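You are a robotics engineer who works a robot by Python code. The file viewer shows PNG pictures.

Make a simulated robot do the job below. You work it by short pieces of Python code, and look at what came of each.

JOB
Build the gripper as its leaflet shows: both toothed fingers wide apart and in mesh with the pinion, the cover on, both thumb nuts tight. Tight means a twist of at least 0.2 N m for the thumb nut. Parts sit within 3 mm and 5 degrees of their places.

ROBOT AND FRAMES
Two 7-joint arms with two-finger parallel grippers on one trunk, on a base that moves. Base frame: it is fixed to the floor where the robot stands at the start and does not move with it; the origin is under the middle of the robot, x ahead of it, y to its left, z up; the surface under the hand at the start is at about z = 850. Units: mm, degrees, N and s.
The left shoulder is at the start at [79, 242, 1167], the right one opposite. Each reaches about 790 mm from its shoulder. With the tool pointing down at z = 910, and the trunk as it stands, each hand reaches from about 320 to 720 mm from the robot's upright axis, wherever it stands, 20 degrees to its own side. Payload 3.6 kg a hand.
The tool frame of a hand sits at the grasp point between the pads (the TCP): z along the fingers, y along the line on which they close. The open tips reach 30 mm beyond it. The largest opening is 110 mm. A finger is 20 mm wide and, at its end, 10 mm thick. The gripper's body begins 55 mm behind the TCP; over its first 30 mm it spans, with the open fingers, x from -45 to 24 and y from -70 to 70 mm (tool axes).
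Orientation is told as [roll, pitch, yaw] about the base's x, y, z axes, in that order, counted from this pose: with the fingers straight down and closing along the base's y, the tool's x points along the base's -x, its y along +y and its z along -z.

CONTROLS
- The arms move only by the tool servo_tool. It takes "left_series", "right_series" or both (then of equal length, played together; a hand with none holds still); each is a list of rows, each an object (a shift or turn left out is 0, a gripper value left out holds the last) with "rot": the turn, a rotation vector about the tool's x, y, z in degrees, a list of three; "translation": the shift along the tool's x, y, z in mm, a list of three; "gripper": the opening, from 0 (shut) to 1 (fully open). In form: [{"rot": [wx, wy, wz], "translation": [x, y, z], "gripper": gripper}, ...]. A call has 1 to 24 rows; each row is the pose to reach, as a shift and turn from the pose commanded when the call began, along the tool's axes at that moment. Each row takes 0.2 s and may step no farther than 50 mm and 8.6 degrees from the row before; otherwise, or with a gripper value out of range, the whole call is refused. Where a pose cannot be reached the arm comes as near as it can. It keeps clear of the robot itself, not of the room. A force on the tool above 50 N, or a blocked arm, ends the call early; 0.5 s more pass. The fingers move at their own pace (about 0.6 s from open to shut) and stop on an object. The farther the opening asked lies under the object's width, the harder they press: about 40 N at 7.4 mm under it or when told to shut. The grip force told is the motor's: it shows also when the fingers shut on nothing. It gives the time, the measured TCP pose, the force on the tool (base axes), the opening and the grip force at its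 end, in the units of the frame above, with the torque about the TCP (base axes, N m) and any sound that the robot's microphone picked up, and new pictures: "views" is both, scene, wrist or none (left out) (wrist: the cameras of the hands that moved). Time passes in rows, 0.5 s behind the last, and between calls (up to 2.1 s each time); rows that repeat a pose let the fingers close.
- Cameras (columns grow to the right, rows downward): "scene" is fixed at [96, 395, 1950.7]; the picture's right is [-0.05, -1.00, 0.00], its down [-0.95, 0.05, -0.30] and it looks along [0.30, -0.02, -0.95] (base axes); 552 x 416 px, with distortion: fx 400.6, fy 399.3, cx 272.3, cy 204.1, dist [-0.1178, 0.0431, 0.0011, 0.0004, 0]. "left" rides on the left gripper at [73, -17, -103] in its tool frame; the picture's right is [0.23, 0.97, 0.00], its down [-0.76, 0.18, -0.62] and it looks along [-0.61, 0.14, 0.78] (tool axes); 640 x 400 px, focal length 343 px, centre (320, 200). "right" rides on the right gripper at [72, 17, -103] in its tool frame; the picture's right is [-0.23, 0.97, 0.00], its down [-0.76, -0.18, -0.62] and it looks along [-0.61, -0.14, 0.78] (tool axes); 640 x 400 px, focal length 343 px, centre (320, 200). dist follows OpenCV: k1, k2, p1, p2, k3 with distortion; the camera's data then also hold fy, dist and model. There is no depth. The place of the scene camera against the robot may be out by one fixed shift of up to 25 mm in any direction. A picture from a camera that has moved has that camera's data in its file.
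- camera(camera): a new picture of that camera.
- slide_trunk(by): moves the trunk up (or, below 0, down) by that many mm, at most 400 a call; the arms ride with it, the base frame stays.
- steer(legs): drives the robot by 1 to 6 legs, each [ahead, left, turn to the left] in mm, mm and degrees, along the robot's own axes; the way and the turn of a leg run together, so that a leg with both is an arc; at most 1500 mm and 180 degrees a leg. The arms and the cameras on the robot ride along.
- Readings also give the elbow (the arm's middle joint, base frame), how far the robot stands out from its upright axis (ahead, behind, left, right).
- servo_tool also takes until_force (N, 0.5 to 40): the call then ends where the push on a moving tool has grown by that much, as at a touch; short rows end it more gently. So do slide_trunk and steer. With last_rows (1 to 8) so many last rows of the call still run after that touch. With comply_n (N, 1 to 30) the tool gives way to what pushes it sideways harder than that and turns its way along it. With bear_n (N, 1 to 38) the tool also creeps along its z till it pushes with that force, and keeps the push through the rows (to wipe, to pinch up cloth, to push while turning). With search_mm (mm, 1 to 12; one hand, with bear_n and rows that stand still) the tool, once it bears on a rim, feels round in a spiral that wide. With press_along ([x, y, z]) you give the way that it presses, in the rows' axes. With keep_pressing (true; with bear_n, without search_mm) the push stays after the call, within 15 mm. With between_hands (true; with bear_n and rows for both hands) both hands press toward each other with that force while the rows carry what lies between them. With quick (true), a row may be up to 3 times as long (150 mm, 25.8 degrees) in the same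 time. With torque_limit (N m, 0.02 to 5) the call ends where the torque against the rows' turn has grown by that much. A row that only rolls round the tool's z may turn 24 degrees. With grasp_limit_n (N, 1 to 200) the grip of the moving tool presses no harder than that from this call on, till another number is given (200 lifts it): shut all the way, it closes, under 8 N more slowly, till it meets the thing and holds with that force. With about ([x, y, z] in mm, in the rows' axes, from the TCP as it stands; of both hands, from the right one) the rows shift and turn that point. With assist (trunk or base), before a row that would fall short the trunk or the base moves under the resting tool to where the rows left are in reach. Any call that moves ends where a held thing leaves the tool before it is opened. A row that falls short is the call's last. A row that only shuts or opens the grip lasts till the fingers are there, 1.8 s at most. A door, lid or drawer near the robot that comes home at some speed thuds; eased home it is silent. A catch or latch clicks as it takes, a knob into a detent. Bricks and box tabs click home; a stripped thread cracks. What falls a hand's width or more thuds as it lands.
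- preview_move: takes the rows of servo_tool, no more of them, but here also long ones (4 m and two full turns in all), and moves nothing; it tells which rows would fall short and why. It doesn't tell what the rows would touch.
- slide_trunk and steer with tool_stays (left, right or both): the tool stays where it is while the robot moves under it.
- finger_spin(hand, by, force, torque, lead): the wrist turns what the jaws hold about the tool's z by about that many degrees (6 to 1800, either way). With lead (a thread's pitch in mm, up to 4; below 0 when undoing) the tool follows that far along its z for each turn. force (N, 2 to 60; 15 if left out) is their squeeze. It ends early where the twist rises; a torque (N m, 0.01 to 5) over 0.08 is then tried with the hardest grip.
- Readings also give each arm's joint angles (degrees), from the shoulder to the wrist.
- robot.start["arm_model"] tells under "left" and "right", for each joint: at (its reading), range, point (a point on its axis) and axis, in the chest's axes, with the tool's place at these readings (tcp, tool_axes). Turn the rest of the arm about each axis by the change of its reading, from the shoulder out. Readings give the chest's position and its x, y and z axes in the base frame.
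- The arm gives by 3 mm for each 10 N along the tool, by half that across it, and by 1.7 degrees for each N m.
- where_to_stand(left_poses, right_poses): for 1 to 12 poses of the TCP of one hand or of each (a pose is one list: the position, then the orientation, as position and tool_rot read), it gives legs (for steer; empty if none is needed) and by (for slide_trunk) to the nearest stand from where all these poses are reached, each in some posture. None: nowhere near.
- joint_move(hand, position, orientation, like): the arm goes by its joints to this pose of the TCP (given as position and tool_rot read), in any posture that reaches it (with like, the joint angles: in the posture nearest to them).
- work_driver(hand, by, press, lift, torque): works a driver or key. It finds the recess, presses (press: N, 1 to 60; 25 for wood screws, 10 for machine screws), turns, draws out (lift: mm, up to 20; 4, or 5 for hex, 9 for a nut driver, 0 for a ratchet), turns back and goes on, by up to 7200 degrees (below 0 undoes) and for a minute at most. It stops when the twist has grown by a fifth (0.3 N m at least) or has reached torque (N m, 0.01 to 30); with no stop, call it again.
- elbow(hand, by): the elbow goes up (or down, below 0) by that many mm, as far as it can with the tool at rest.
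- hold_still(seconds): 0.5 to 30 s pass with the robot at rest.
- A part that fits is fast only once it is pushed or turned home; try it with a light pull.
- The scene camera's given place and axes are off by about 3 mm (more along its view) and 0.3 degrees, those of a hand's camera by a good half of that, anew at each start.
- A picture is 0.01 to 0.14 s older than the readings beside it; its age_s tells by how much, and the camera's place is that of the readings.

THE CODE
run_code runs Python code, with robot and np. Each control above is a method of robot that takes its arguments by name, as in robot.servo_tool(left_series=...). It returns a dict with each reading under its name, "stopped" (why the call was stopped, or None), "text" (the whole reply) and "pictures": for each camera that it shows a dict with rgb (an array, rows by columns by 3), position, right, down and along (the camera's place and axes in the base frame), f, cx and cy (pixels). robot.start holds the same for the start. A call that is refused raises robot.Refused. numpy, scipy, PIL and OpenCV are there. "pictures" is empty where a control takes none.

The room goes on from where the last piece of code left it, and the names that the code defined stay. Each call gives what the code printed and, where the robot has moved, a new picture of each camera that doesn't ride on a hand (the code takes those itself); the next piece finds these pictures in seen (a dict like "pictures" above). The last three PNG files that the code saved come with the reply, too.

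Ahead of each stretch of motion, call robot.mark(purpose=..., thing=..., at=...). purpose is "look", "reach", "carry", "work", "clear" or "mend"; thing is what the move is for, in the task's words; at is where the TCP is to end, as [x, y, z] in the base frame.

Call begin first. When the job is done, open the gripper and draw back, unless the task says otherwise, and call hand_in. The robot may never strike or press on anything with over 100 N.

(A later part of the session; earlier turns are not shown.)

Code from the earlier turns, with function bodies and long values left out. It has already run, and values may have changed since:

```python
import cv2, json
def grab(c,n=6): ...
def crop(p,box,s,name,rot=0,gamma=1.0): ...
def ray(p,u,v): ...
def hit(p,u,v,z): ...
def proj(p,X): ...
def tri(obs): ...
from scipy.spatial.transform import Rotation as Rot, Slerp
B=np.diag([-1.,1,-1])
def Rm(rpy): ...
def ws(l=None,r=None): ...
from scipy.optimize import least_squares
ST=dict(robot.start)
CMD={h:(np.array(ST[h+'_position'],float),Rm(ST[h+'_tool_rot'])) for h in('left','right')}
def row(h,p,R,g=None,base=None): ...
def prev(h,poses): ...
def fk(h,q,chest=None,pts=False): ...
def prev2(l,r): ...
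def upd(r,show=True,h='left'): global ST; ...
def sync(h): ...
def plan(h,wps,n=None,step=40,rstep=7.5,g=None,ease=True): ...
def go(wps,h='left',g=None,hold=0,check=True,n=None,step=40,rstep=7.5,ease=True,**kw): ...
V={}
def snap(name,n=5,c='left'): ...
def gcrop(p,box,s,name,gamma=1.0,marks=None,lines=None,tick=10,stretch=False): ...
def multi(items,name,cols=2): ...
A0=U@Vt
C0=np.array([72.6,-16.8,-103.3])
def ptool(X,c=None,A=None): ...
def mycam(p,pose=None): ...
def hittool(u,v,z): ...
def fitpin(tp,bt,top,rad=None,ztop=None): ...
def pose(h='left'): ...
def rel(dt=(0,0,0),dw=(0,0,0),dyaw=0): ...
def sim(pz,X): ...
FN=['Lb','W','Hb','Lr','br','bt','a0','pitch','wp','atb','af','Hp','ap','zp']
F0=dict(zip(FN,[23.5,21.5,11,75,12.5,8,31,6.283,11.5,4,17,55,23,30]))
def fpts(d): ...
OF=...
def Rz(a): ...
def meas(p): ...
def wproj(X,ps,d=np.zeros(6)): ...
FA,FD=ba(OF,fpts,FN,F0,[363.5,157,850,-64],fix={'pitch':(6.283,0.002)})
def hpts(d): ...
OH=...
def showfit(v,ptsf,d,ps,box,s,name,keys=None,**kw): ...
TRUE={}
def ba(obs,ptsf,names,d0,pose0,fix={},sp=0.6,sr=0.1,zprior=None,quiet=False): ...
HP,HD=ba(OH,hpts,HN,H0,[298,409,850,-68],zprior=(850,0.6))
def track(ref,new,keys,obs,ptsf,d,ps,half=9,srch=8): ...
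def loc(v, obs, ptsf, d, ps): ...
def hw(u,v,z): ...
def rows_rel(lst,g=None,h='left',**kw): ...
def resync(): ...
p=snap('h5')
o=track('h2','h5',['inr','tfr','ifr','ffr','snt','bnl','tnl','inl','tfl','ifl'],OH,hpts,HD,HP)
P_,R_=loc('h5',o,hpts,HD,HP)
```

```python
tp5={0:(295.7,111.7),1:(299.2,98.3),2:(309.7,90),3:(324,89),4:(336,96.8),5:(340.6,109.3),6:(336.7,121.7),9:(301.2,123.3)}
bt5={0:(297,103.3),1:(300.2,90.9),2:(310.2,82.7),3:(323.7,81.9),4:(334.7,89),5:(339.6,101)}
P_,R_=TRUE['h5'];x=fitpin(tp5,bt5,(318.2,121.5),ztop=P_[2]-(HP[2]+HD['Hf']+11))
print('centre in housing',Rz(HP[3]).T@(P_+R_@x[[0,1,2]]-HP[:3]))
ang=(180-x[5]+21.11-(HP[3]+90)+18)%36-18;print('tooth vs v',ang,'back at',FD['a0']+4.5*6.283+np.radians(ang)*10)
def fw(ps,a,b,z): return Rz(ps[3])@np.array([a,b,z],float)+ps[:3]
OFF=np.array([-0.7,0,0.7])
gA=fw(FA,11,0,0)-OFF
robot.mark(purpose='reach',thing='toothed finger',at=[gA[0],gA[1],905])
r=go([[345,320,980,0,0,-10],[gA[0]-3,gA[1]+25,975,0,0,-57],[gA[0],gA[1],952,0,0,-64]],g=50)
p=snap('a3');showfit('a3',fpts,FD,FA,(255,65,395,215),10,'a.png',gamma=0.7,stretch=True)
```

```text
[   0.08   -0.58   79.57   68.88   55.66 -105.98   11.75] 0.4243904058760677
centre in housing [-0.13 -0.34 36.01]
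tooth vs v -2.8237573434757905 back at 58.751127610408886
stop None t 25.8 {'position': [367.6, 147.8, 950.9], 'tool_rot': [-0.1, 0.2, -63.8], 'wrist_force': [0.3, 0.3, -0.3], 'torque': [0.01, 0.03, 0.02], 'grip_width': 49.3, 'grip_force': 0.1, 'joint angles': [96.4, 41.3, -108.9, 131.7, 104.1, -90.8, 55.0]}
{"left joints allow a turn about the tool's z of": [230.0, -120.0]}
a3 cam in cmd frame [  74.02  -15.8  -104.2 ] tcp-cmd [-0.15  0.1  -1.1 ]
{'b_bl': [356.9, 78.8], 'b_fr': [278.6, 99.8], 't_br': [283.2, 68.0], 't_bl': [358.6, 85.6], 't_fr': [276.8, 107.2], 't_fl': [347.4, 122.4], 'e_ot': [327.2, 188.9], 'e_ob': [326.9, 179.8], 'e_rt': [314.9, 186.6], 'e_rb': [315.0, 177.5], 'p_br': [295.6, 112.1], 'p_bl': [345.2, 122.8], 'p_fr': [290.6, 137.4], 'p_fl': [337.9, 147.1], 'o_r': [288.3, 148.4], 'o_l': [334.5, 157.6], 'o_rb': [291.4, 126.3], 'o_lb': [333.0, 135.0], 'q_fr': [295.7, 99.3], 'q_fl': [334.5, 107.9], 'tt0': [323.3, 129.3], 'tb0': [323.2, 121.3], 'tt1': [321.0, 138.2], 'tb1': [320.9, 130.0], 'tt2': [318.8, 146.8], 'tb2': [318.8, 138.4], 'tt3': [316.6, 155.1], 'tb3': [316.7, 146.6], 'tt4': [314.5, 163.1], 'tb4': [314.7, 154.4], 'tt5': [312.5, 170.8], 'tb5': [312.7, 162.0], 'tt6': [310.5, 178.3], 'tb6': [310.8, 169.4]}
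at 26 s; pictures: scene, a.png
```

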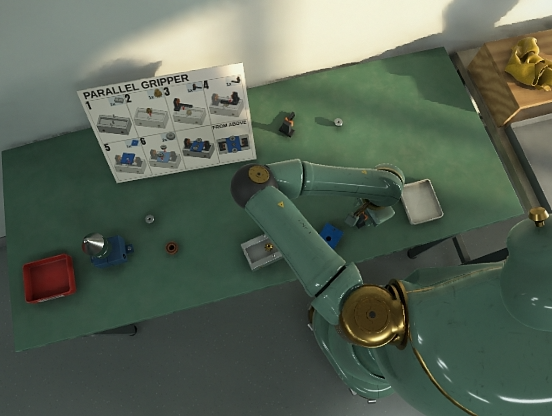

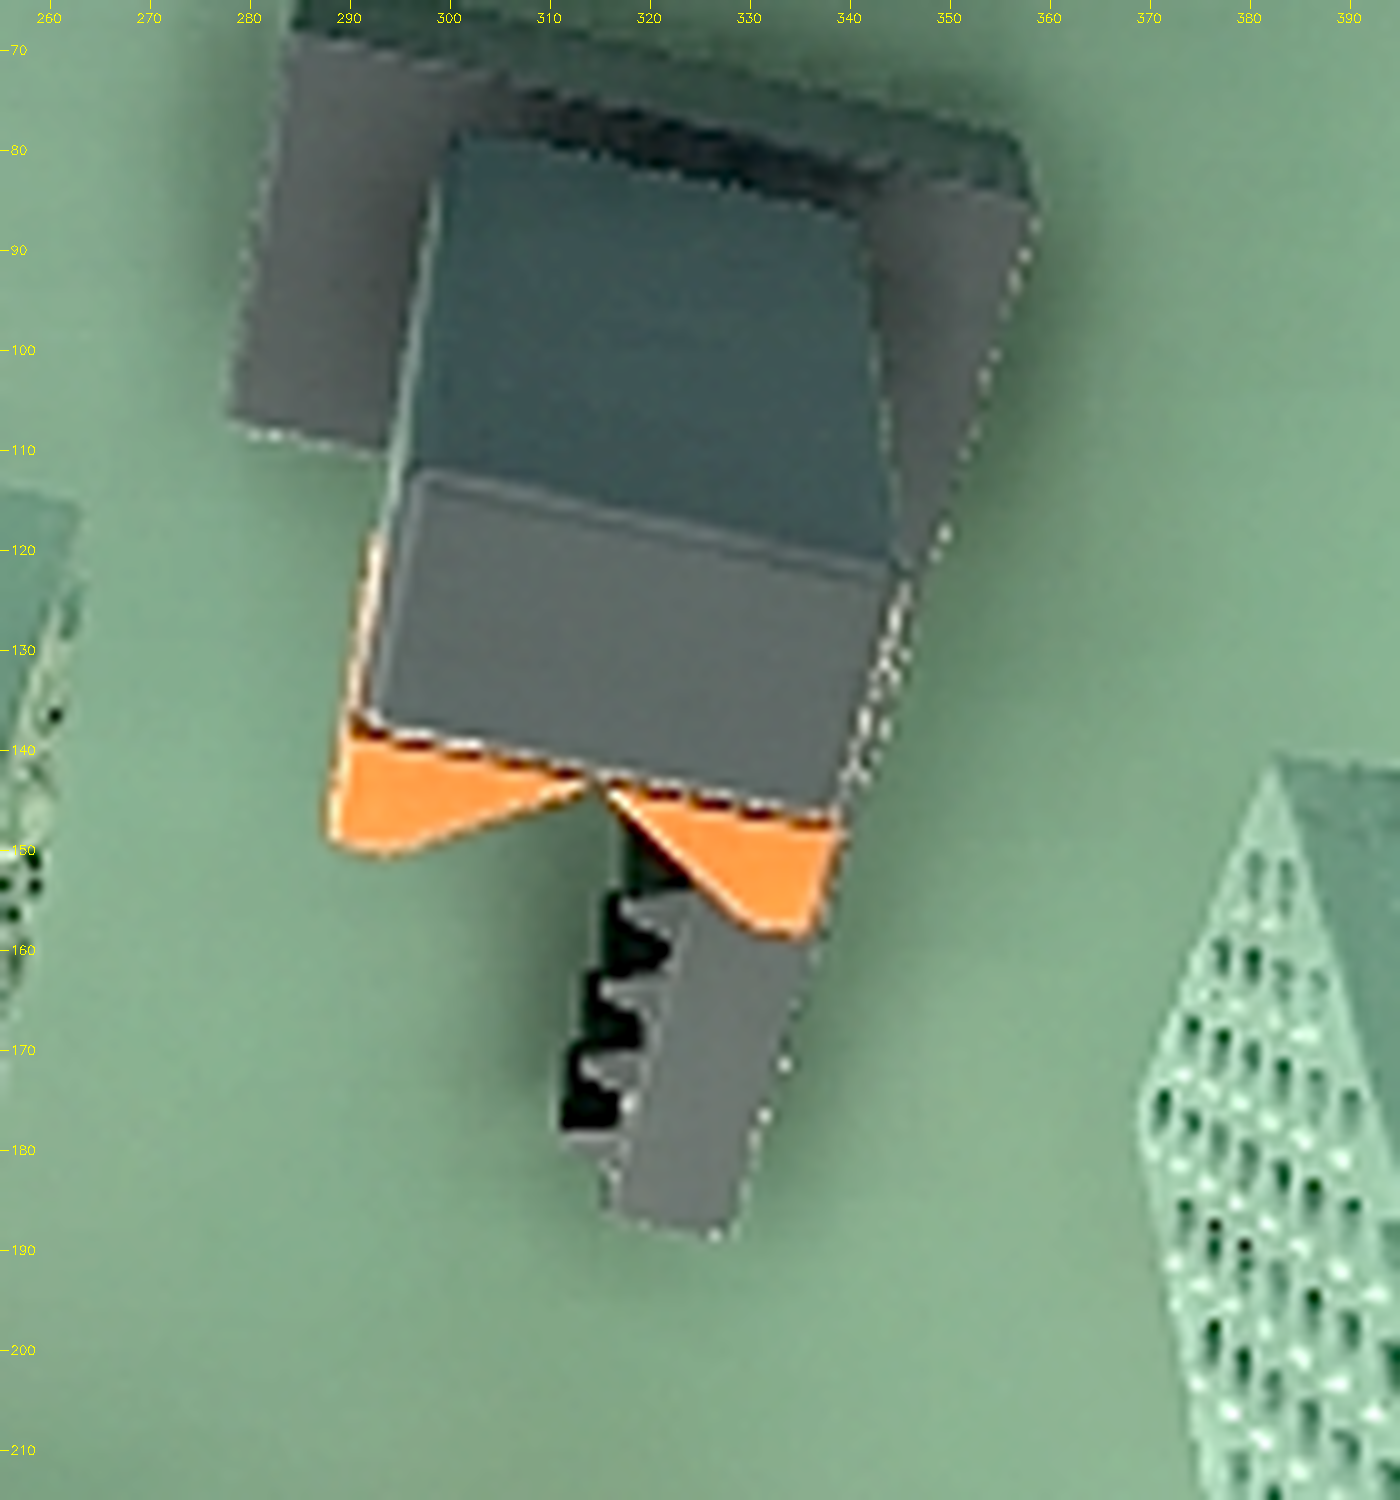

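```python
OF['a3']=dict(b_bl=(357.2,78.5),t_br=(283.8,68),t_bl=(359.3,85.7),t_fr=(277.4,107.5),e_ot=(328.3,189.2),e_rt=(315.5,186.8),p_br=(295.7,111.7),p_bl=(346,122.8),p_fr=(290.5,137.8),p_fl=(338.8,147.6),o_r=(287.7,149.7),o_l=(335.3,159.2),tt3=(317,155.7),tt4=(315,163.7),tt5=(313,171.3),tt6=(311,178.8))
FA,FD=ba(OF,fpts,FN,F0,FA,fix={'pitch':(6.283,0.002)},zprior=(850,0.6))
P_,R_=TRUE['a3'];d=R_.T@(fw(FA,11,0,55)-P_);print(d,Rot.from_matrix(R_@B).as_euler('xyz',degrees=True))
r=go([rel(d)],step=25)
p=snap('a4');gcrop(p,(250,85,400,255),8,'a.png',gamma=0.7,stretch=True)
o=track('a3','a4',['b_bl','t_br','t_bl','t_fr','p_br','p_bl','p_fr','p_fl','o_r','o_l'],OF,fpts,FD,FA,half=6)
OF['a4']=o;P_,R_=loc('a4',o,fpts,FD,FA);d=R_.T@(fw(FA,11,0,55)-P_);print(d)
if abs(d[1])<1.2:
    r=rows_rel([(0,0,0)],g=0,grasp_limit_n=40)
    p=snap('a5');gcrop(p,(250,85,400,255),8,'b.png',gamma=0.7,stretch=True)
```

```text
pose [362.22 157.72 850.14 -63.95] +- [0.39 0.38 0.5  0.12]
{'Lb': 23.25, 'W': 21.62, 'Hb': 11.16, 'Lr': 74.88, 'br': 12.84, 'bt': 8.43, 'a0': 31.07, 'pitch': 6.28, 'wp': 11.76, 'atb': 2.86, 'af': 16.04, 'Hp': 57.55, 'ap': 22.67, 'zp': 33.55}
a2 d [ 0.32  0.17  0.45  0.02 -0.05  0.  ] true-cmd [-0.3  -0.58  0.48] rms 0.37 {'p_fr': [1.0, -0.3], 'p_bl': [0.2, 1.2], 'o_r': [-1.4, 0.2], 'o_l': [-1.1, -0.7]}
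a1 d [-0.31 -0.03 -0.   -0.01  0.02  0.02] true-cmd [-0.99  0.79  0.27] rms 0.52 {'o_l': [-0.0, -1.0], 'o_r': [1.9, 0.0]}
a3 d [-0.01 -0.14 -0.63 -0.03  0.05 -0.04] true-cmd [ 0.06  0.71 -0.77] rms 0.28 {}
[-0.27 -0.89 46.09] [ -0.05   0.12 -63.91]
stop None t 26.8 {'position': [365.4, 149.1, 905.3], 'tool_rot': [-0.1, 0.2, -63.8], 'wrist_force': [-0.2, -0.4, -0.8], 'torque': [-0.01, 0.02, 0.0], 'grip_width': 49.3, 'grip_force': 0.0, 'joint angles': [89.4, 40.2, -111.0, 128.3, 95.1, -88.0, 54.0]}
{"left joints allow a turn about the tool's z of": [220.0, -120.0]}
a4 cam in cmd frame [  74.58  -18.   -103.19] tcp-cmd [-1.67  2.04 -0.61]
{'b_bl': 0.99, 't_br': 0.99, 't_bl': 0.92, 't_fr': 0.93, 'p_br': 0.82, 'p_bl': 0.65, 'p_fr': 0.75, 'p_fl': 0.73, 'o_r': 0.98, 'o_l': 0.94}
a4 d [ 0.63 -0.45 -1.29 -0.09 -0.   -0.1 ] true [366.23 148.09 904.23] [ -0.07   0.11 -63.95] true-cmd [-0.84  1.03 -1.68] maxres 1.38
[-0.58  0.63 -0.91]
stop None t 27.3 {'position': [365.2, 149.1, 905.8], 'tool_rot': [-0.2, 0.2, -63.8], 'wrist_force': [-0.7, -0.6, 1.9], 'mean force': [-0.39, 0.25, 1.34], 'torque': [-0.04, 0.07, -0.02], 'grip_width': 23.7, 'grip_force': 39.4, 'joint angles': [89.4, 40.2, -111.0, 128.3, 95.3, -88.0, 53.9]}
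{"left joints allow a turn about the tool's z of": [220.0, -120.0]}
a5 cam in cmd frame [  74.71  -18.04 -103.69] tcp-cmd [-1.87  2.04 -0.11]
at 27 s; pictures: scene, a.png, b.png
```

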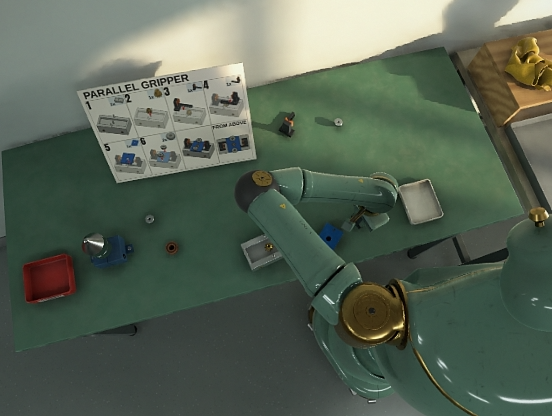

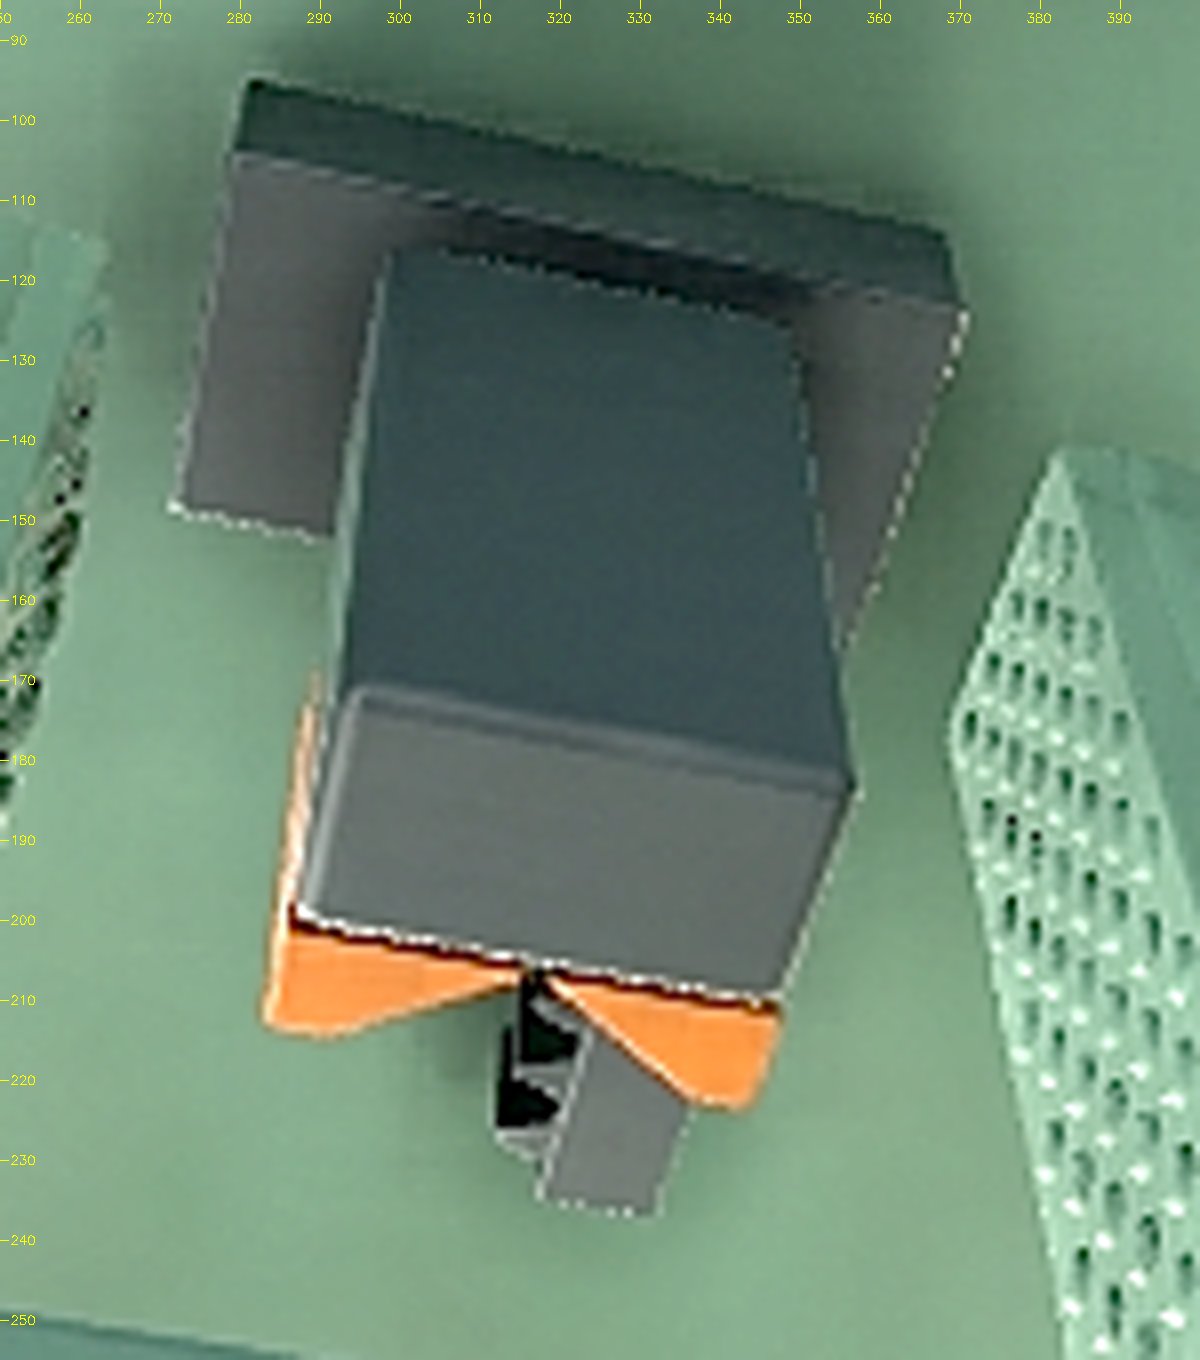

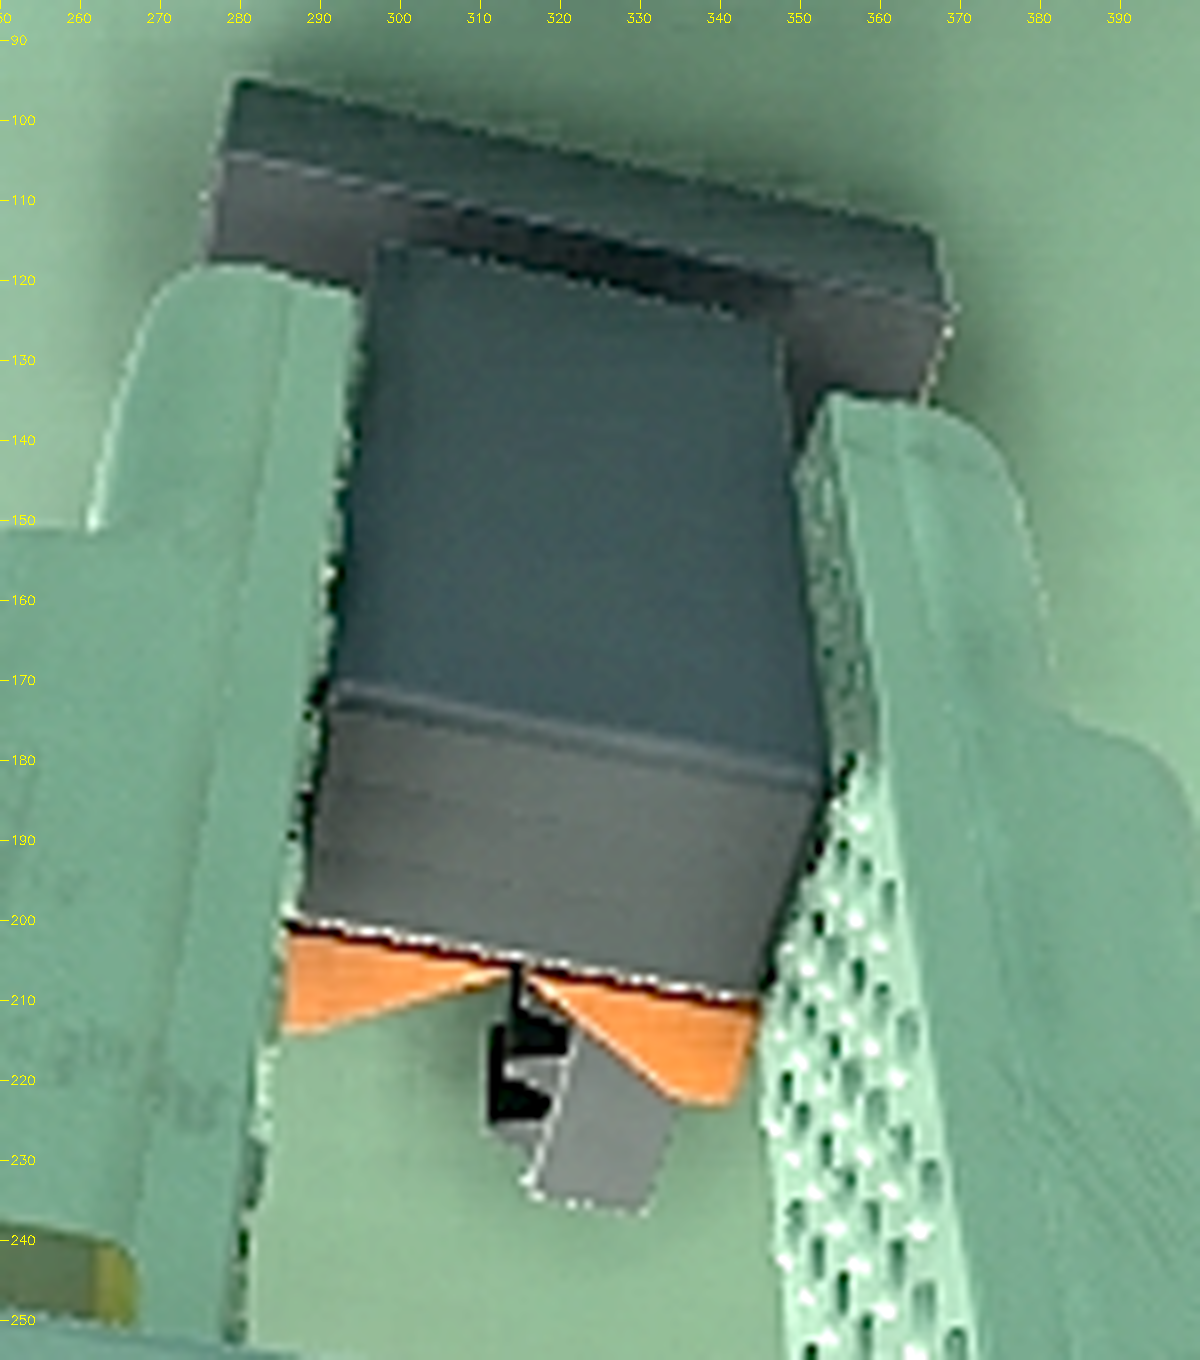

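```python
def inhand(obs,ptsf,d,t0,yaw0=0,zs=0.5,tilt=0.3):
    # object pose in the tool frame; nominal: object upright, its x along the hand's yaw direction + yaw0
    P=ptsf(d);X=np.array([P[k] for k in obs]);uv=np.array(list(obs.values()))
    Rf=lambda x:Rot.from_rotvec(x[3:],degrees=True).as_matrix()@B@Rz(yaw0)
    s=least_squares(lambda x:np.r_[np.ravel(ptool(X@Rf(x).T+x[:3])-uv)/0.4,(x[2]-t0[2])/zs,x[3:5]/tilt],np.r_[t0,0,0,0],loss='soft_l1',f_scale=2)
    print('in hand',s.x,'maxres',np.abs(s.fun[:-3]*0.4).max().round(2));return s.x[:3],Rf(s.x)
oA=dict(b_br=(279.2,94.3),b_bl=(366.8,113.8),t_br=(277.2,103.7),t_bl=(369.2,123.5),e_ot=(330.9,237.2),e_rt=(315.8,234.8),tt6=(310.8,225.8),tt5=(313,218.2),o_l=(341.2,223.3),p_bl=(354.5,183),p_br=(290.8,170.5))
IH=inhand(oA,fpts,FD,[11,0,55])
def handfor(IH,objp,objyaw):
    R=Rz(objyaw)@IH[1].T;return objp-R@IH[0],R
def e6(P_,R_): return np.r_[P_,Rot.from_matrix(R_@B).as_euler('xyz',degrees=True)]
T=e6(*handfor(IH,hw(-58.75,0,HD['Hf']),HP[3]));print(T)
robot.mark(purpose='carry',thing='toothed finger',at=T[:3].tolist())
q=pose();tx,ty=T[0]+0.7,T[1]
r=go([[q[0],q[1]+2,945,0,0,-64],[358,240,995,0,0,-65],[325,370,1000,0,0,-67],[tx+2,ty-4,992,0,0,T[5]],[tx,ty,971,0,0,T[5]]])
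p=snap('h6');showfit('h6',hpts,HD,HP,(225,40,425,260),7,'a.png',gamma=0.8,stretch=True)
```

```text
in hand [ 9.65  0.08 55.27 -0.17 -0.19 -0.  ] maxres 0.89
[278.58 449.24 940.99  -0.17   0.19 -68.09]
stop None t 30.0 {'position': [275.9, 450.1, 970.5], 'tool_rot': [0.1, 0.3, -68.2], 'wrist_force': [1.2, 0.0, -1.1], 'torque': [0.01, 0.01, -0.01], 'grip_width': 23.7, 'grip_force': 40.4, 'joint angles': [107.0, 112.8, -113.3, 135.4, 108.4, -100.7, -12.9]}
{"left joints allow a turn about the tool's z of": [190.0, -190.0]}
h6 cam in cmd frame [  73.31  -18.35 -103.1 ] tcp-cmd [-3.38  0.86 -0.5 ]
{'bnr': [246.6, 204.1], 'tnr': [235.9, 245.3], 'inr': [256.8, 243.0], 'fnr': [259.0, 231.5], 'bfr': [331.8, 218.5], 'ifr': [316.7, 252.2], 'ffr': [316.7, 240.7], 'tnl': [255.7, 62.8], 'inl': [282.9, 80.7], 'fnl': [284.7, 73.0], 'bfl': [382.4, 66.2], 'tfl': [395.7, 94.8], 'ifl': [365.9, 99.2], 'ffl': [363.6, 90.9], 'pt': [302.7, 185.9], 'pb': [303.5, 171.6], 'snt': [250.8, 192.2], 'snb': [255.6, 173.6], 'sft': [350.6, 209.6], 'sfb': [348.4, 190.5]}
at 30 s; pictures: scene, a.png
```

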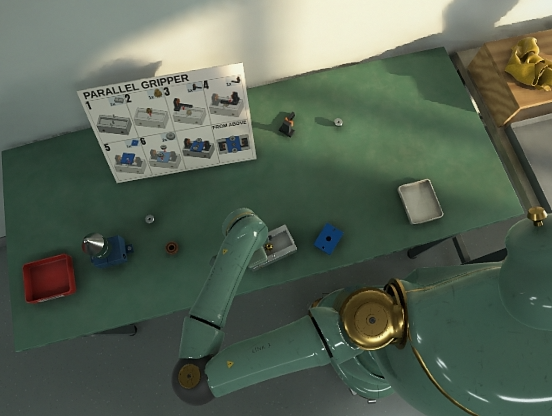

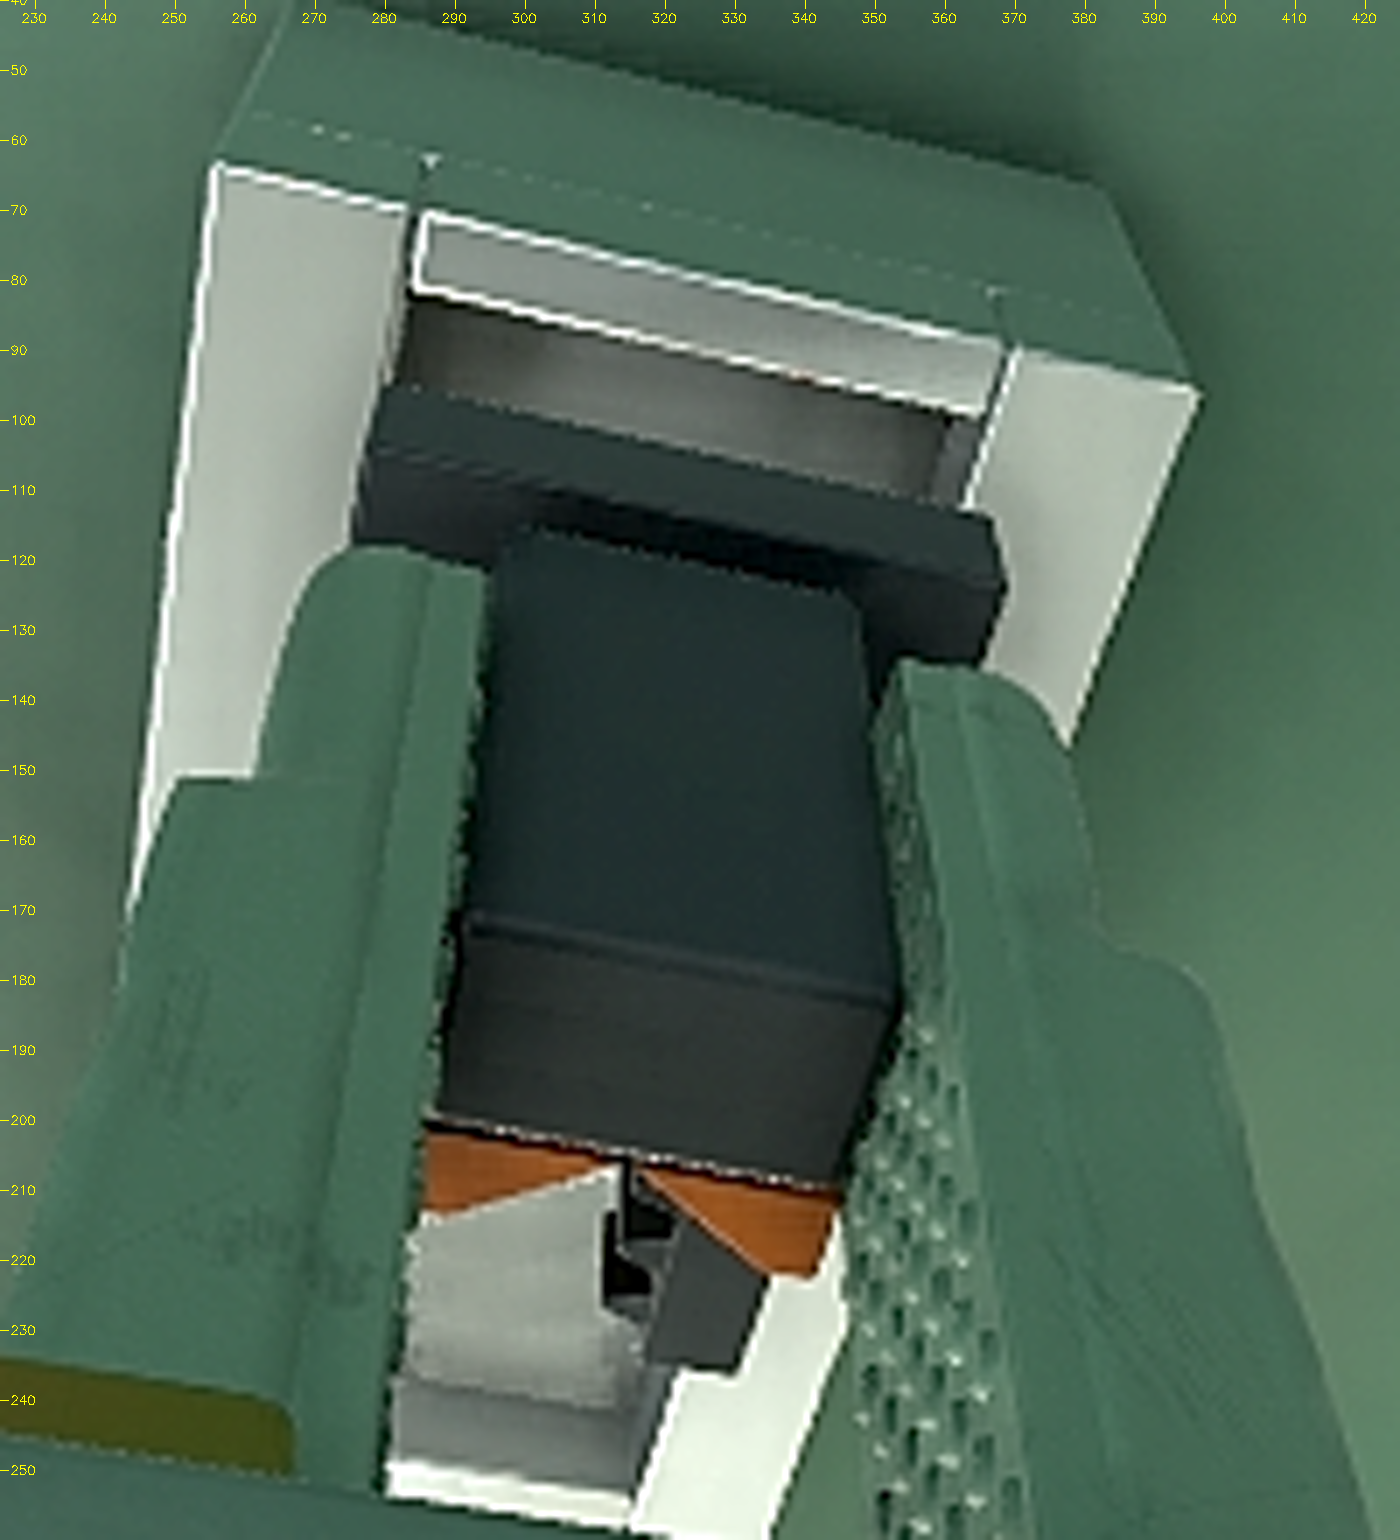

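```python
OH['h6']=dict(tnl=(255.5,63),tfl=(397.2,95.3),bfl=(382.9,66.5),inl=(283.3,81.5),ifl=(366.3,100.2),ifr=(317.2,252.8),ffr=(317,241.3))
def objin(v,IH,extra=()):
    P_,R_=TRUE[v];Rh=Rz(HP[3]).T;o=Rh@(P_+R_@IH[0]-HP[:3]);Ro=Rh@R_@IH[1]
    print('object in housing',o,Rot.from_matrix(Ro).as_euler('xyz',degrees=True),[o+Ro@np.array(e,float) for e in extra]);return o,Ro
def corr(v,Pt,Rt):
    P_,R_=TRUE[v];Pc,Rc=CMD['left'];return e6(Pc+(Pt-P_),Rt@R_.T@Rc)
loc('h6',OH['h6'],hpts,HD,HP);objin('h6',IH,[(75,21.6,0)])
t=corr('h6',*handfor(IH,hw(-58.75,0,HD['H']+2.5),HP[3]));print(t)
r=go([t],step=10)
p=snap('h7');o=track('h6','h7',['tnl','tfl','bfl','inl','ifl'],OH,hpts,HD,HP,half=6);OH['h7']=o
loc('h7',o,hpts,HD,HP);objin('h7',IH,[(75,21.6,0)])
showfit('h7',hpts,HD,HP,(225,40,425,260),7,'a.png',gamma=0.8,stretch=True)
```

```text
h6 d [-0.22 -0.08 -0.7  -0.03 -0.01 -0.02] true [277.   449.66 969.94] [  0.07   0.15 -68.16] true-cmd [-2.28  0.42 -1.06] maxres 0.81
object in housing [-59.69  -1.07  64.63] [ 0.24 -0.04 -0.07] [array([15.33, 20.44, 64.78])]
[280.86 448.81 956.47  -0.24   0.04 -68.02]
stop None t 31.0 {'position': [277.9, 449.0, 955.3], 'tool_rot': [-0.1, 0.2, -68.1], 'wrist_force': [0.3, 0.0, -0.7], 'torque': [0.02, 0.03, -0.04], 'grip_width': 23.7, 'grip_force': 39.6, 'joint angles': [106.6, 111.4, -116.1, 134.1, 105.1, -97.0, -13.7]}
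{"left joints allow a turn about the tool's z of": [160.0, -180.0]}
h7 cam in cmd frame [  72.66  -19.19 -102.59] tcp-cmd [-2.96  0.19 -1.17]
{'tnl': 0.97, 'tfl': 0.99, 'bfl': 0.96, 'inl': 0.97, 'ifl': 0.9}
h7 d [ 0.96  0.19  0.02  0.01 -0.03 -0.  ] true [279.79 448.82 955.72] [ -0.1    0.12 -68.02] true-cmd [-1.08  0.01 -0.75] maxres 0.36
object in housing [-57.85   1.02  50.41] [ 0.07 -0.07  0.07] [array([17.13, 22.71, 50.53])]
{'bnr': [242.6, 213.7], 'tnr': [230.4, 258.8], 'inr': [252.4, 256.5], 'fnr': [255.0, 243.9], 'bfr': [331.8, 228.8], 'ffr': [315.7, 253.5], 'bnl': [263.1, 41.6], 'tnl': [249.6, 68.5], 'inl': [279.2, 87.6], 'fnl': [281.4, 79.0], 'bfl': [386.0, 71.2], 'tfl': [400.8, 103.1], 'ifl': [368.6, 107.6], 'ffl': [366.1, 98.2], 'pt': [300.6, 198.5], 'pb': [301.8, 182.6], 'snt': [244.9, 206.0], 'snb': [250.6, 185.2], 'sft': [351.6, 224.4], 'sfb': [349.3, 203.1]}
at 31 s; pictures: scene, a.png
```

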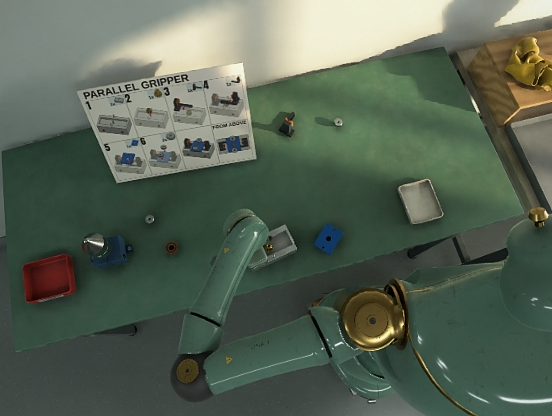

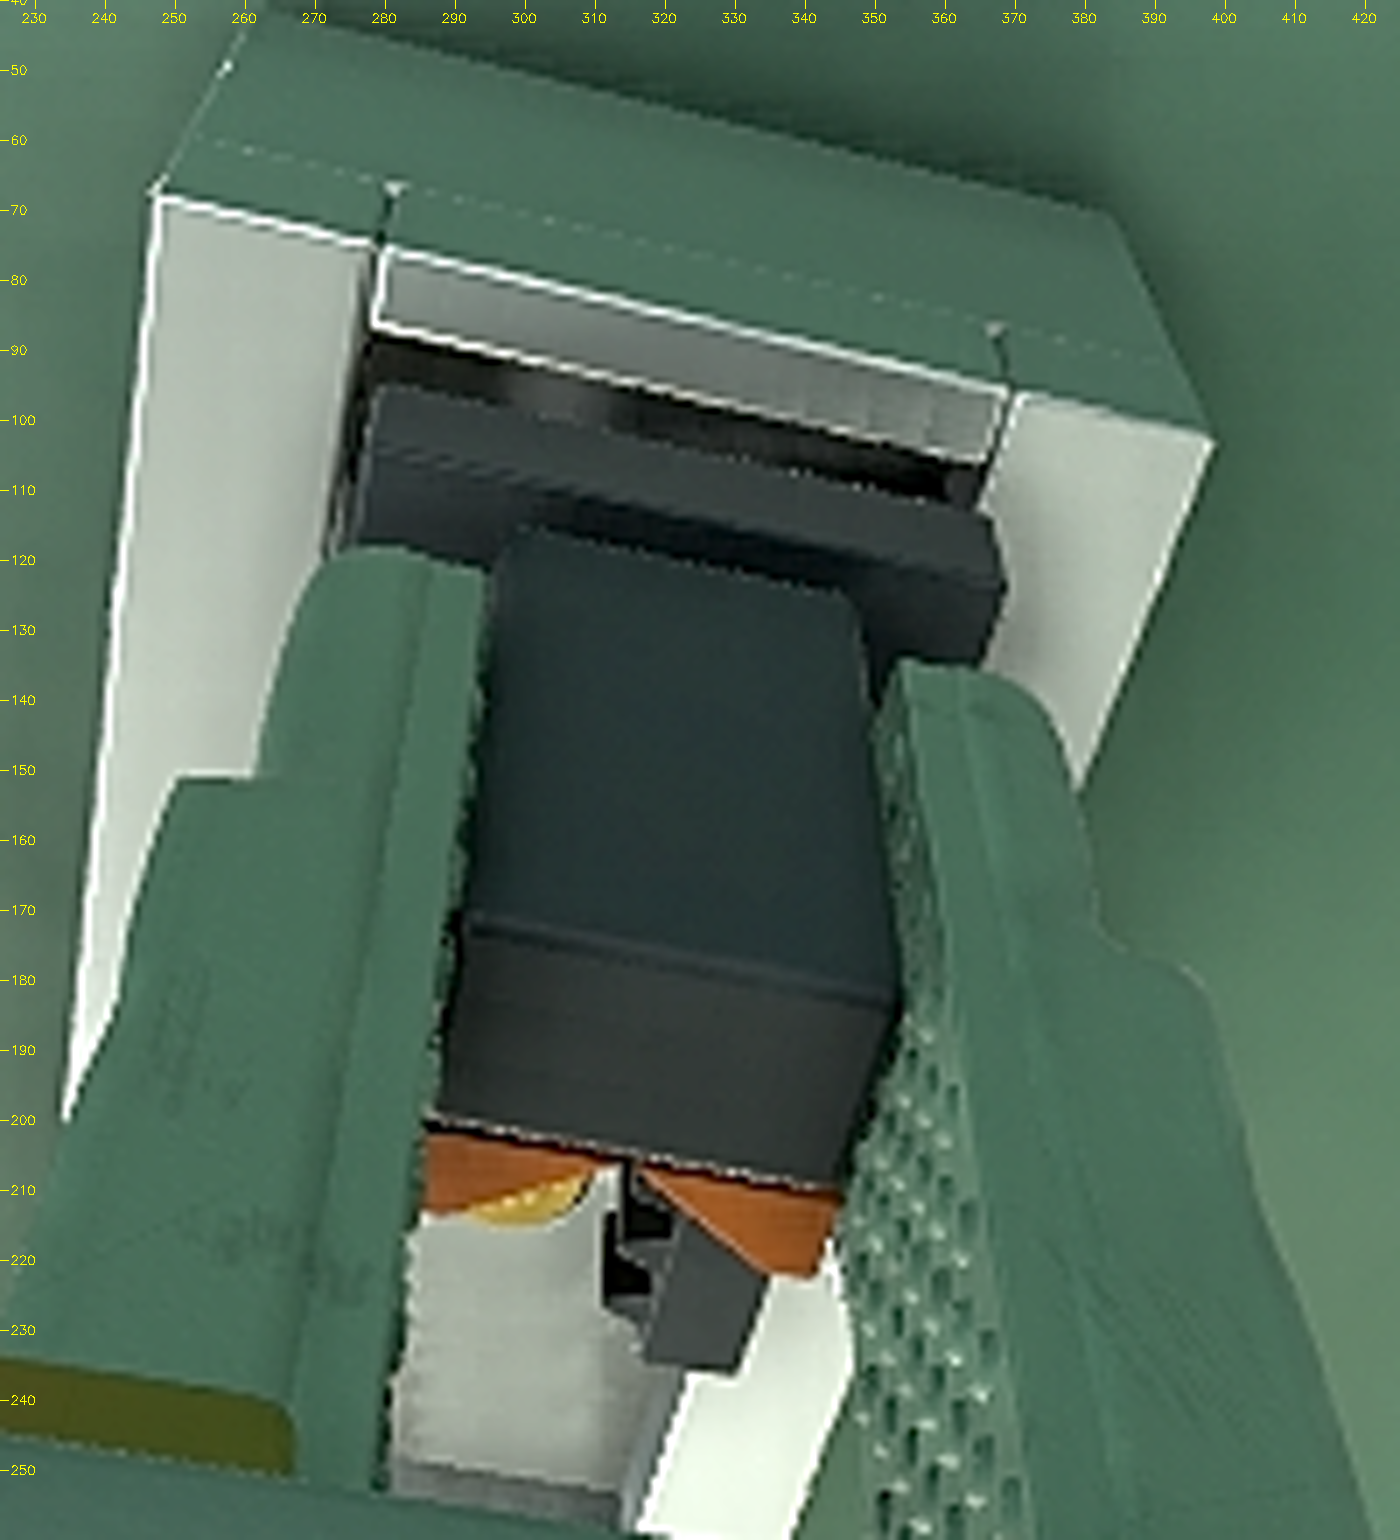

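```python
r=rows_rel([(0.55,-0.6,1.6)])
p=snap('h8');o=track('h6','h8',['tnl','tfl','bfl','inl','ifl'],OH,hpts,HD,HP,half=6);OH['h8']=o
loc('h8',o,hpts,HD,HP);objin('h8',IH,[(75,21.6,0)])
gcrop(p,(240,60,410,260),7,'a.png',gamma=0.7,stretch=True)
```

```text
stop None t 31.5 {'position': [277.7, 448.3, 954.4], 'tool_rot': [0.0, 0.1, -68.1], 'wrist_force': [-0.1, 0.5, -0.7], 'torque': [0.02, -0.01, 0.0], 'grip_width': 23.7, 'grip_force': 40.3, 'joint angles': [106.5, 111.5, -116.4, 134.1, 104.7, -96.6, -14.0]}
{"left joints allow a turn about the tool's z of": [160.0, -180.0]}
h8 cam in cmd frame [  72.83  -18.51 -102.99] tcp-cmd [-2.39 -0.79 -0.48]
{'tnl': 0.95, 'tfl': 0.99, 'bfl': 0.96, 'inl': 0.97, 'ifl': 0.87}
h8 d [ 0.44  0.07 -0.4   0.02 -0.04 -0.03] true [279.02 448.75 954.17] [ -0.03   0.08 -68.01] true-cmd [-1.07 -0.34 -0.71] maxres 0.58
object in housing [-58.03   0.35  48.85] [ 0.14 -0.11  0.08] [array([16.94, 22.05, 49.05])]
at 32 s; pictures: scene, a.png
```

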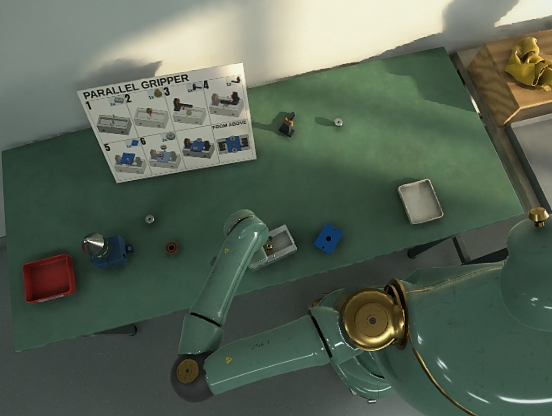

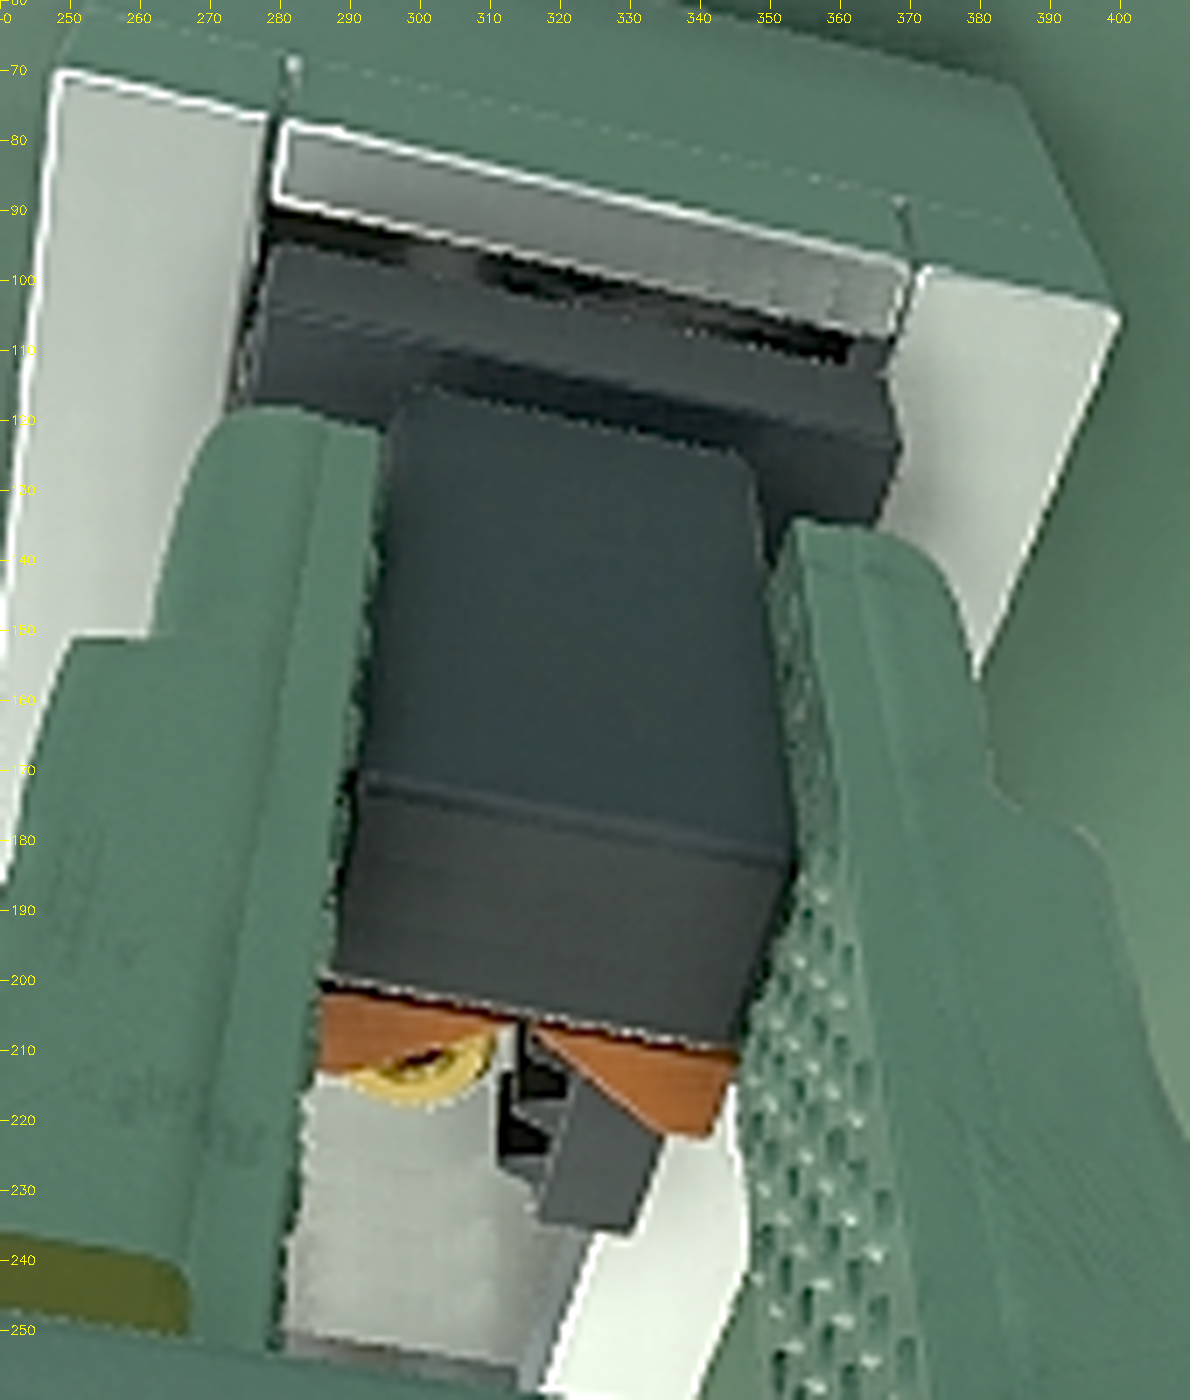

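```python
r=rows_rel([(0.7,-0.3,z) for z in (0.5,1.5,2.7,4,6,8.5,11,13,14.5)],until_force=5)
p=snap('h9');o=track('h6','h9',['tnl','tfl','bfl','inl','ifl'],OH,hpts,HD,HP,half=6);OH['h9']=o
loc('h9',o,hpts,HD,HP);objin('h9',IH,[(75,21.6,0)])
gcrop(p,(235,60,415,260),7,'a.png',gamma=0.7,stretch=True)
```

```text
stop None t 33.6 {'position': [278.7, 449.6, 940.6], 'tool_rot': [-0.1, 0.2, -68.2], 'wrist_force': [-1.2, -0.1, 0.1], 'torque': [-0.01, 0.0, -0.04], 'grip_width': 23.7, 'grip_force': 39.9, 'joint angles': [106.0, 110.8, -118.8, 133.2, 101.7, -93.5, -15.1]}
{"left joints allow a turn about the tool's z of": [160.0, -180.0]}
h9 cam in cmd frame [  74.26  -18.37 -105.59] tcp-cmd [-0.79 -0.02  0.22]
{'tnl': 0.97, 'tfl': 0.99, 'bfl': 0.97, 'inl': 0.95, 'ifl': 0.93}
h9 d [ 0.18 -0.82  0.17  0.02 -0.01  0.04] true [278.53 449.23 941.52] [ -0.12   0.14 -68.06] true-cmd [-0.96 -0.39  1.14] maxres 0.48
object in housing [-58.72  -0.    36.22] [ 0.05 -0.05  0.03] [array([16.27, 21.64, 36.3 ])]
at 34 s; pictures: scene, a.png
```

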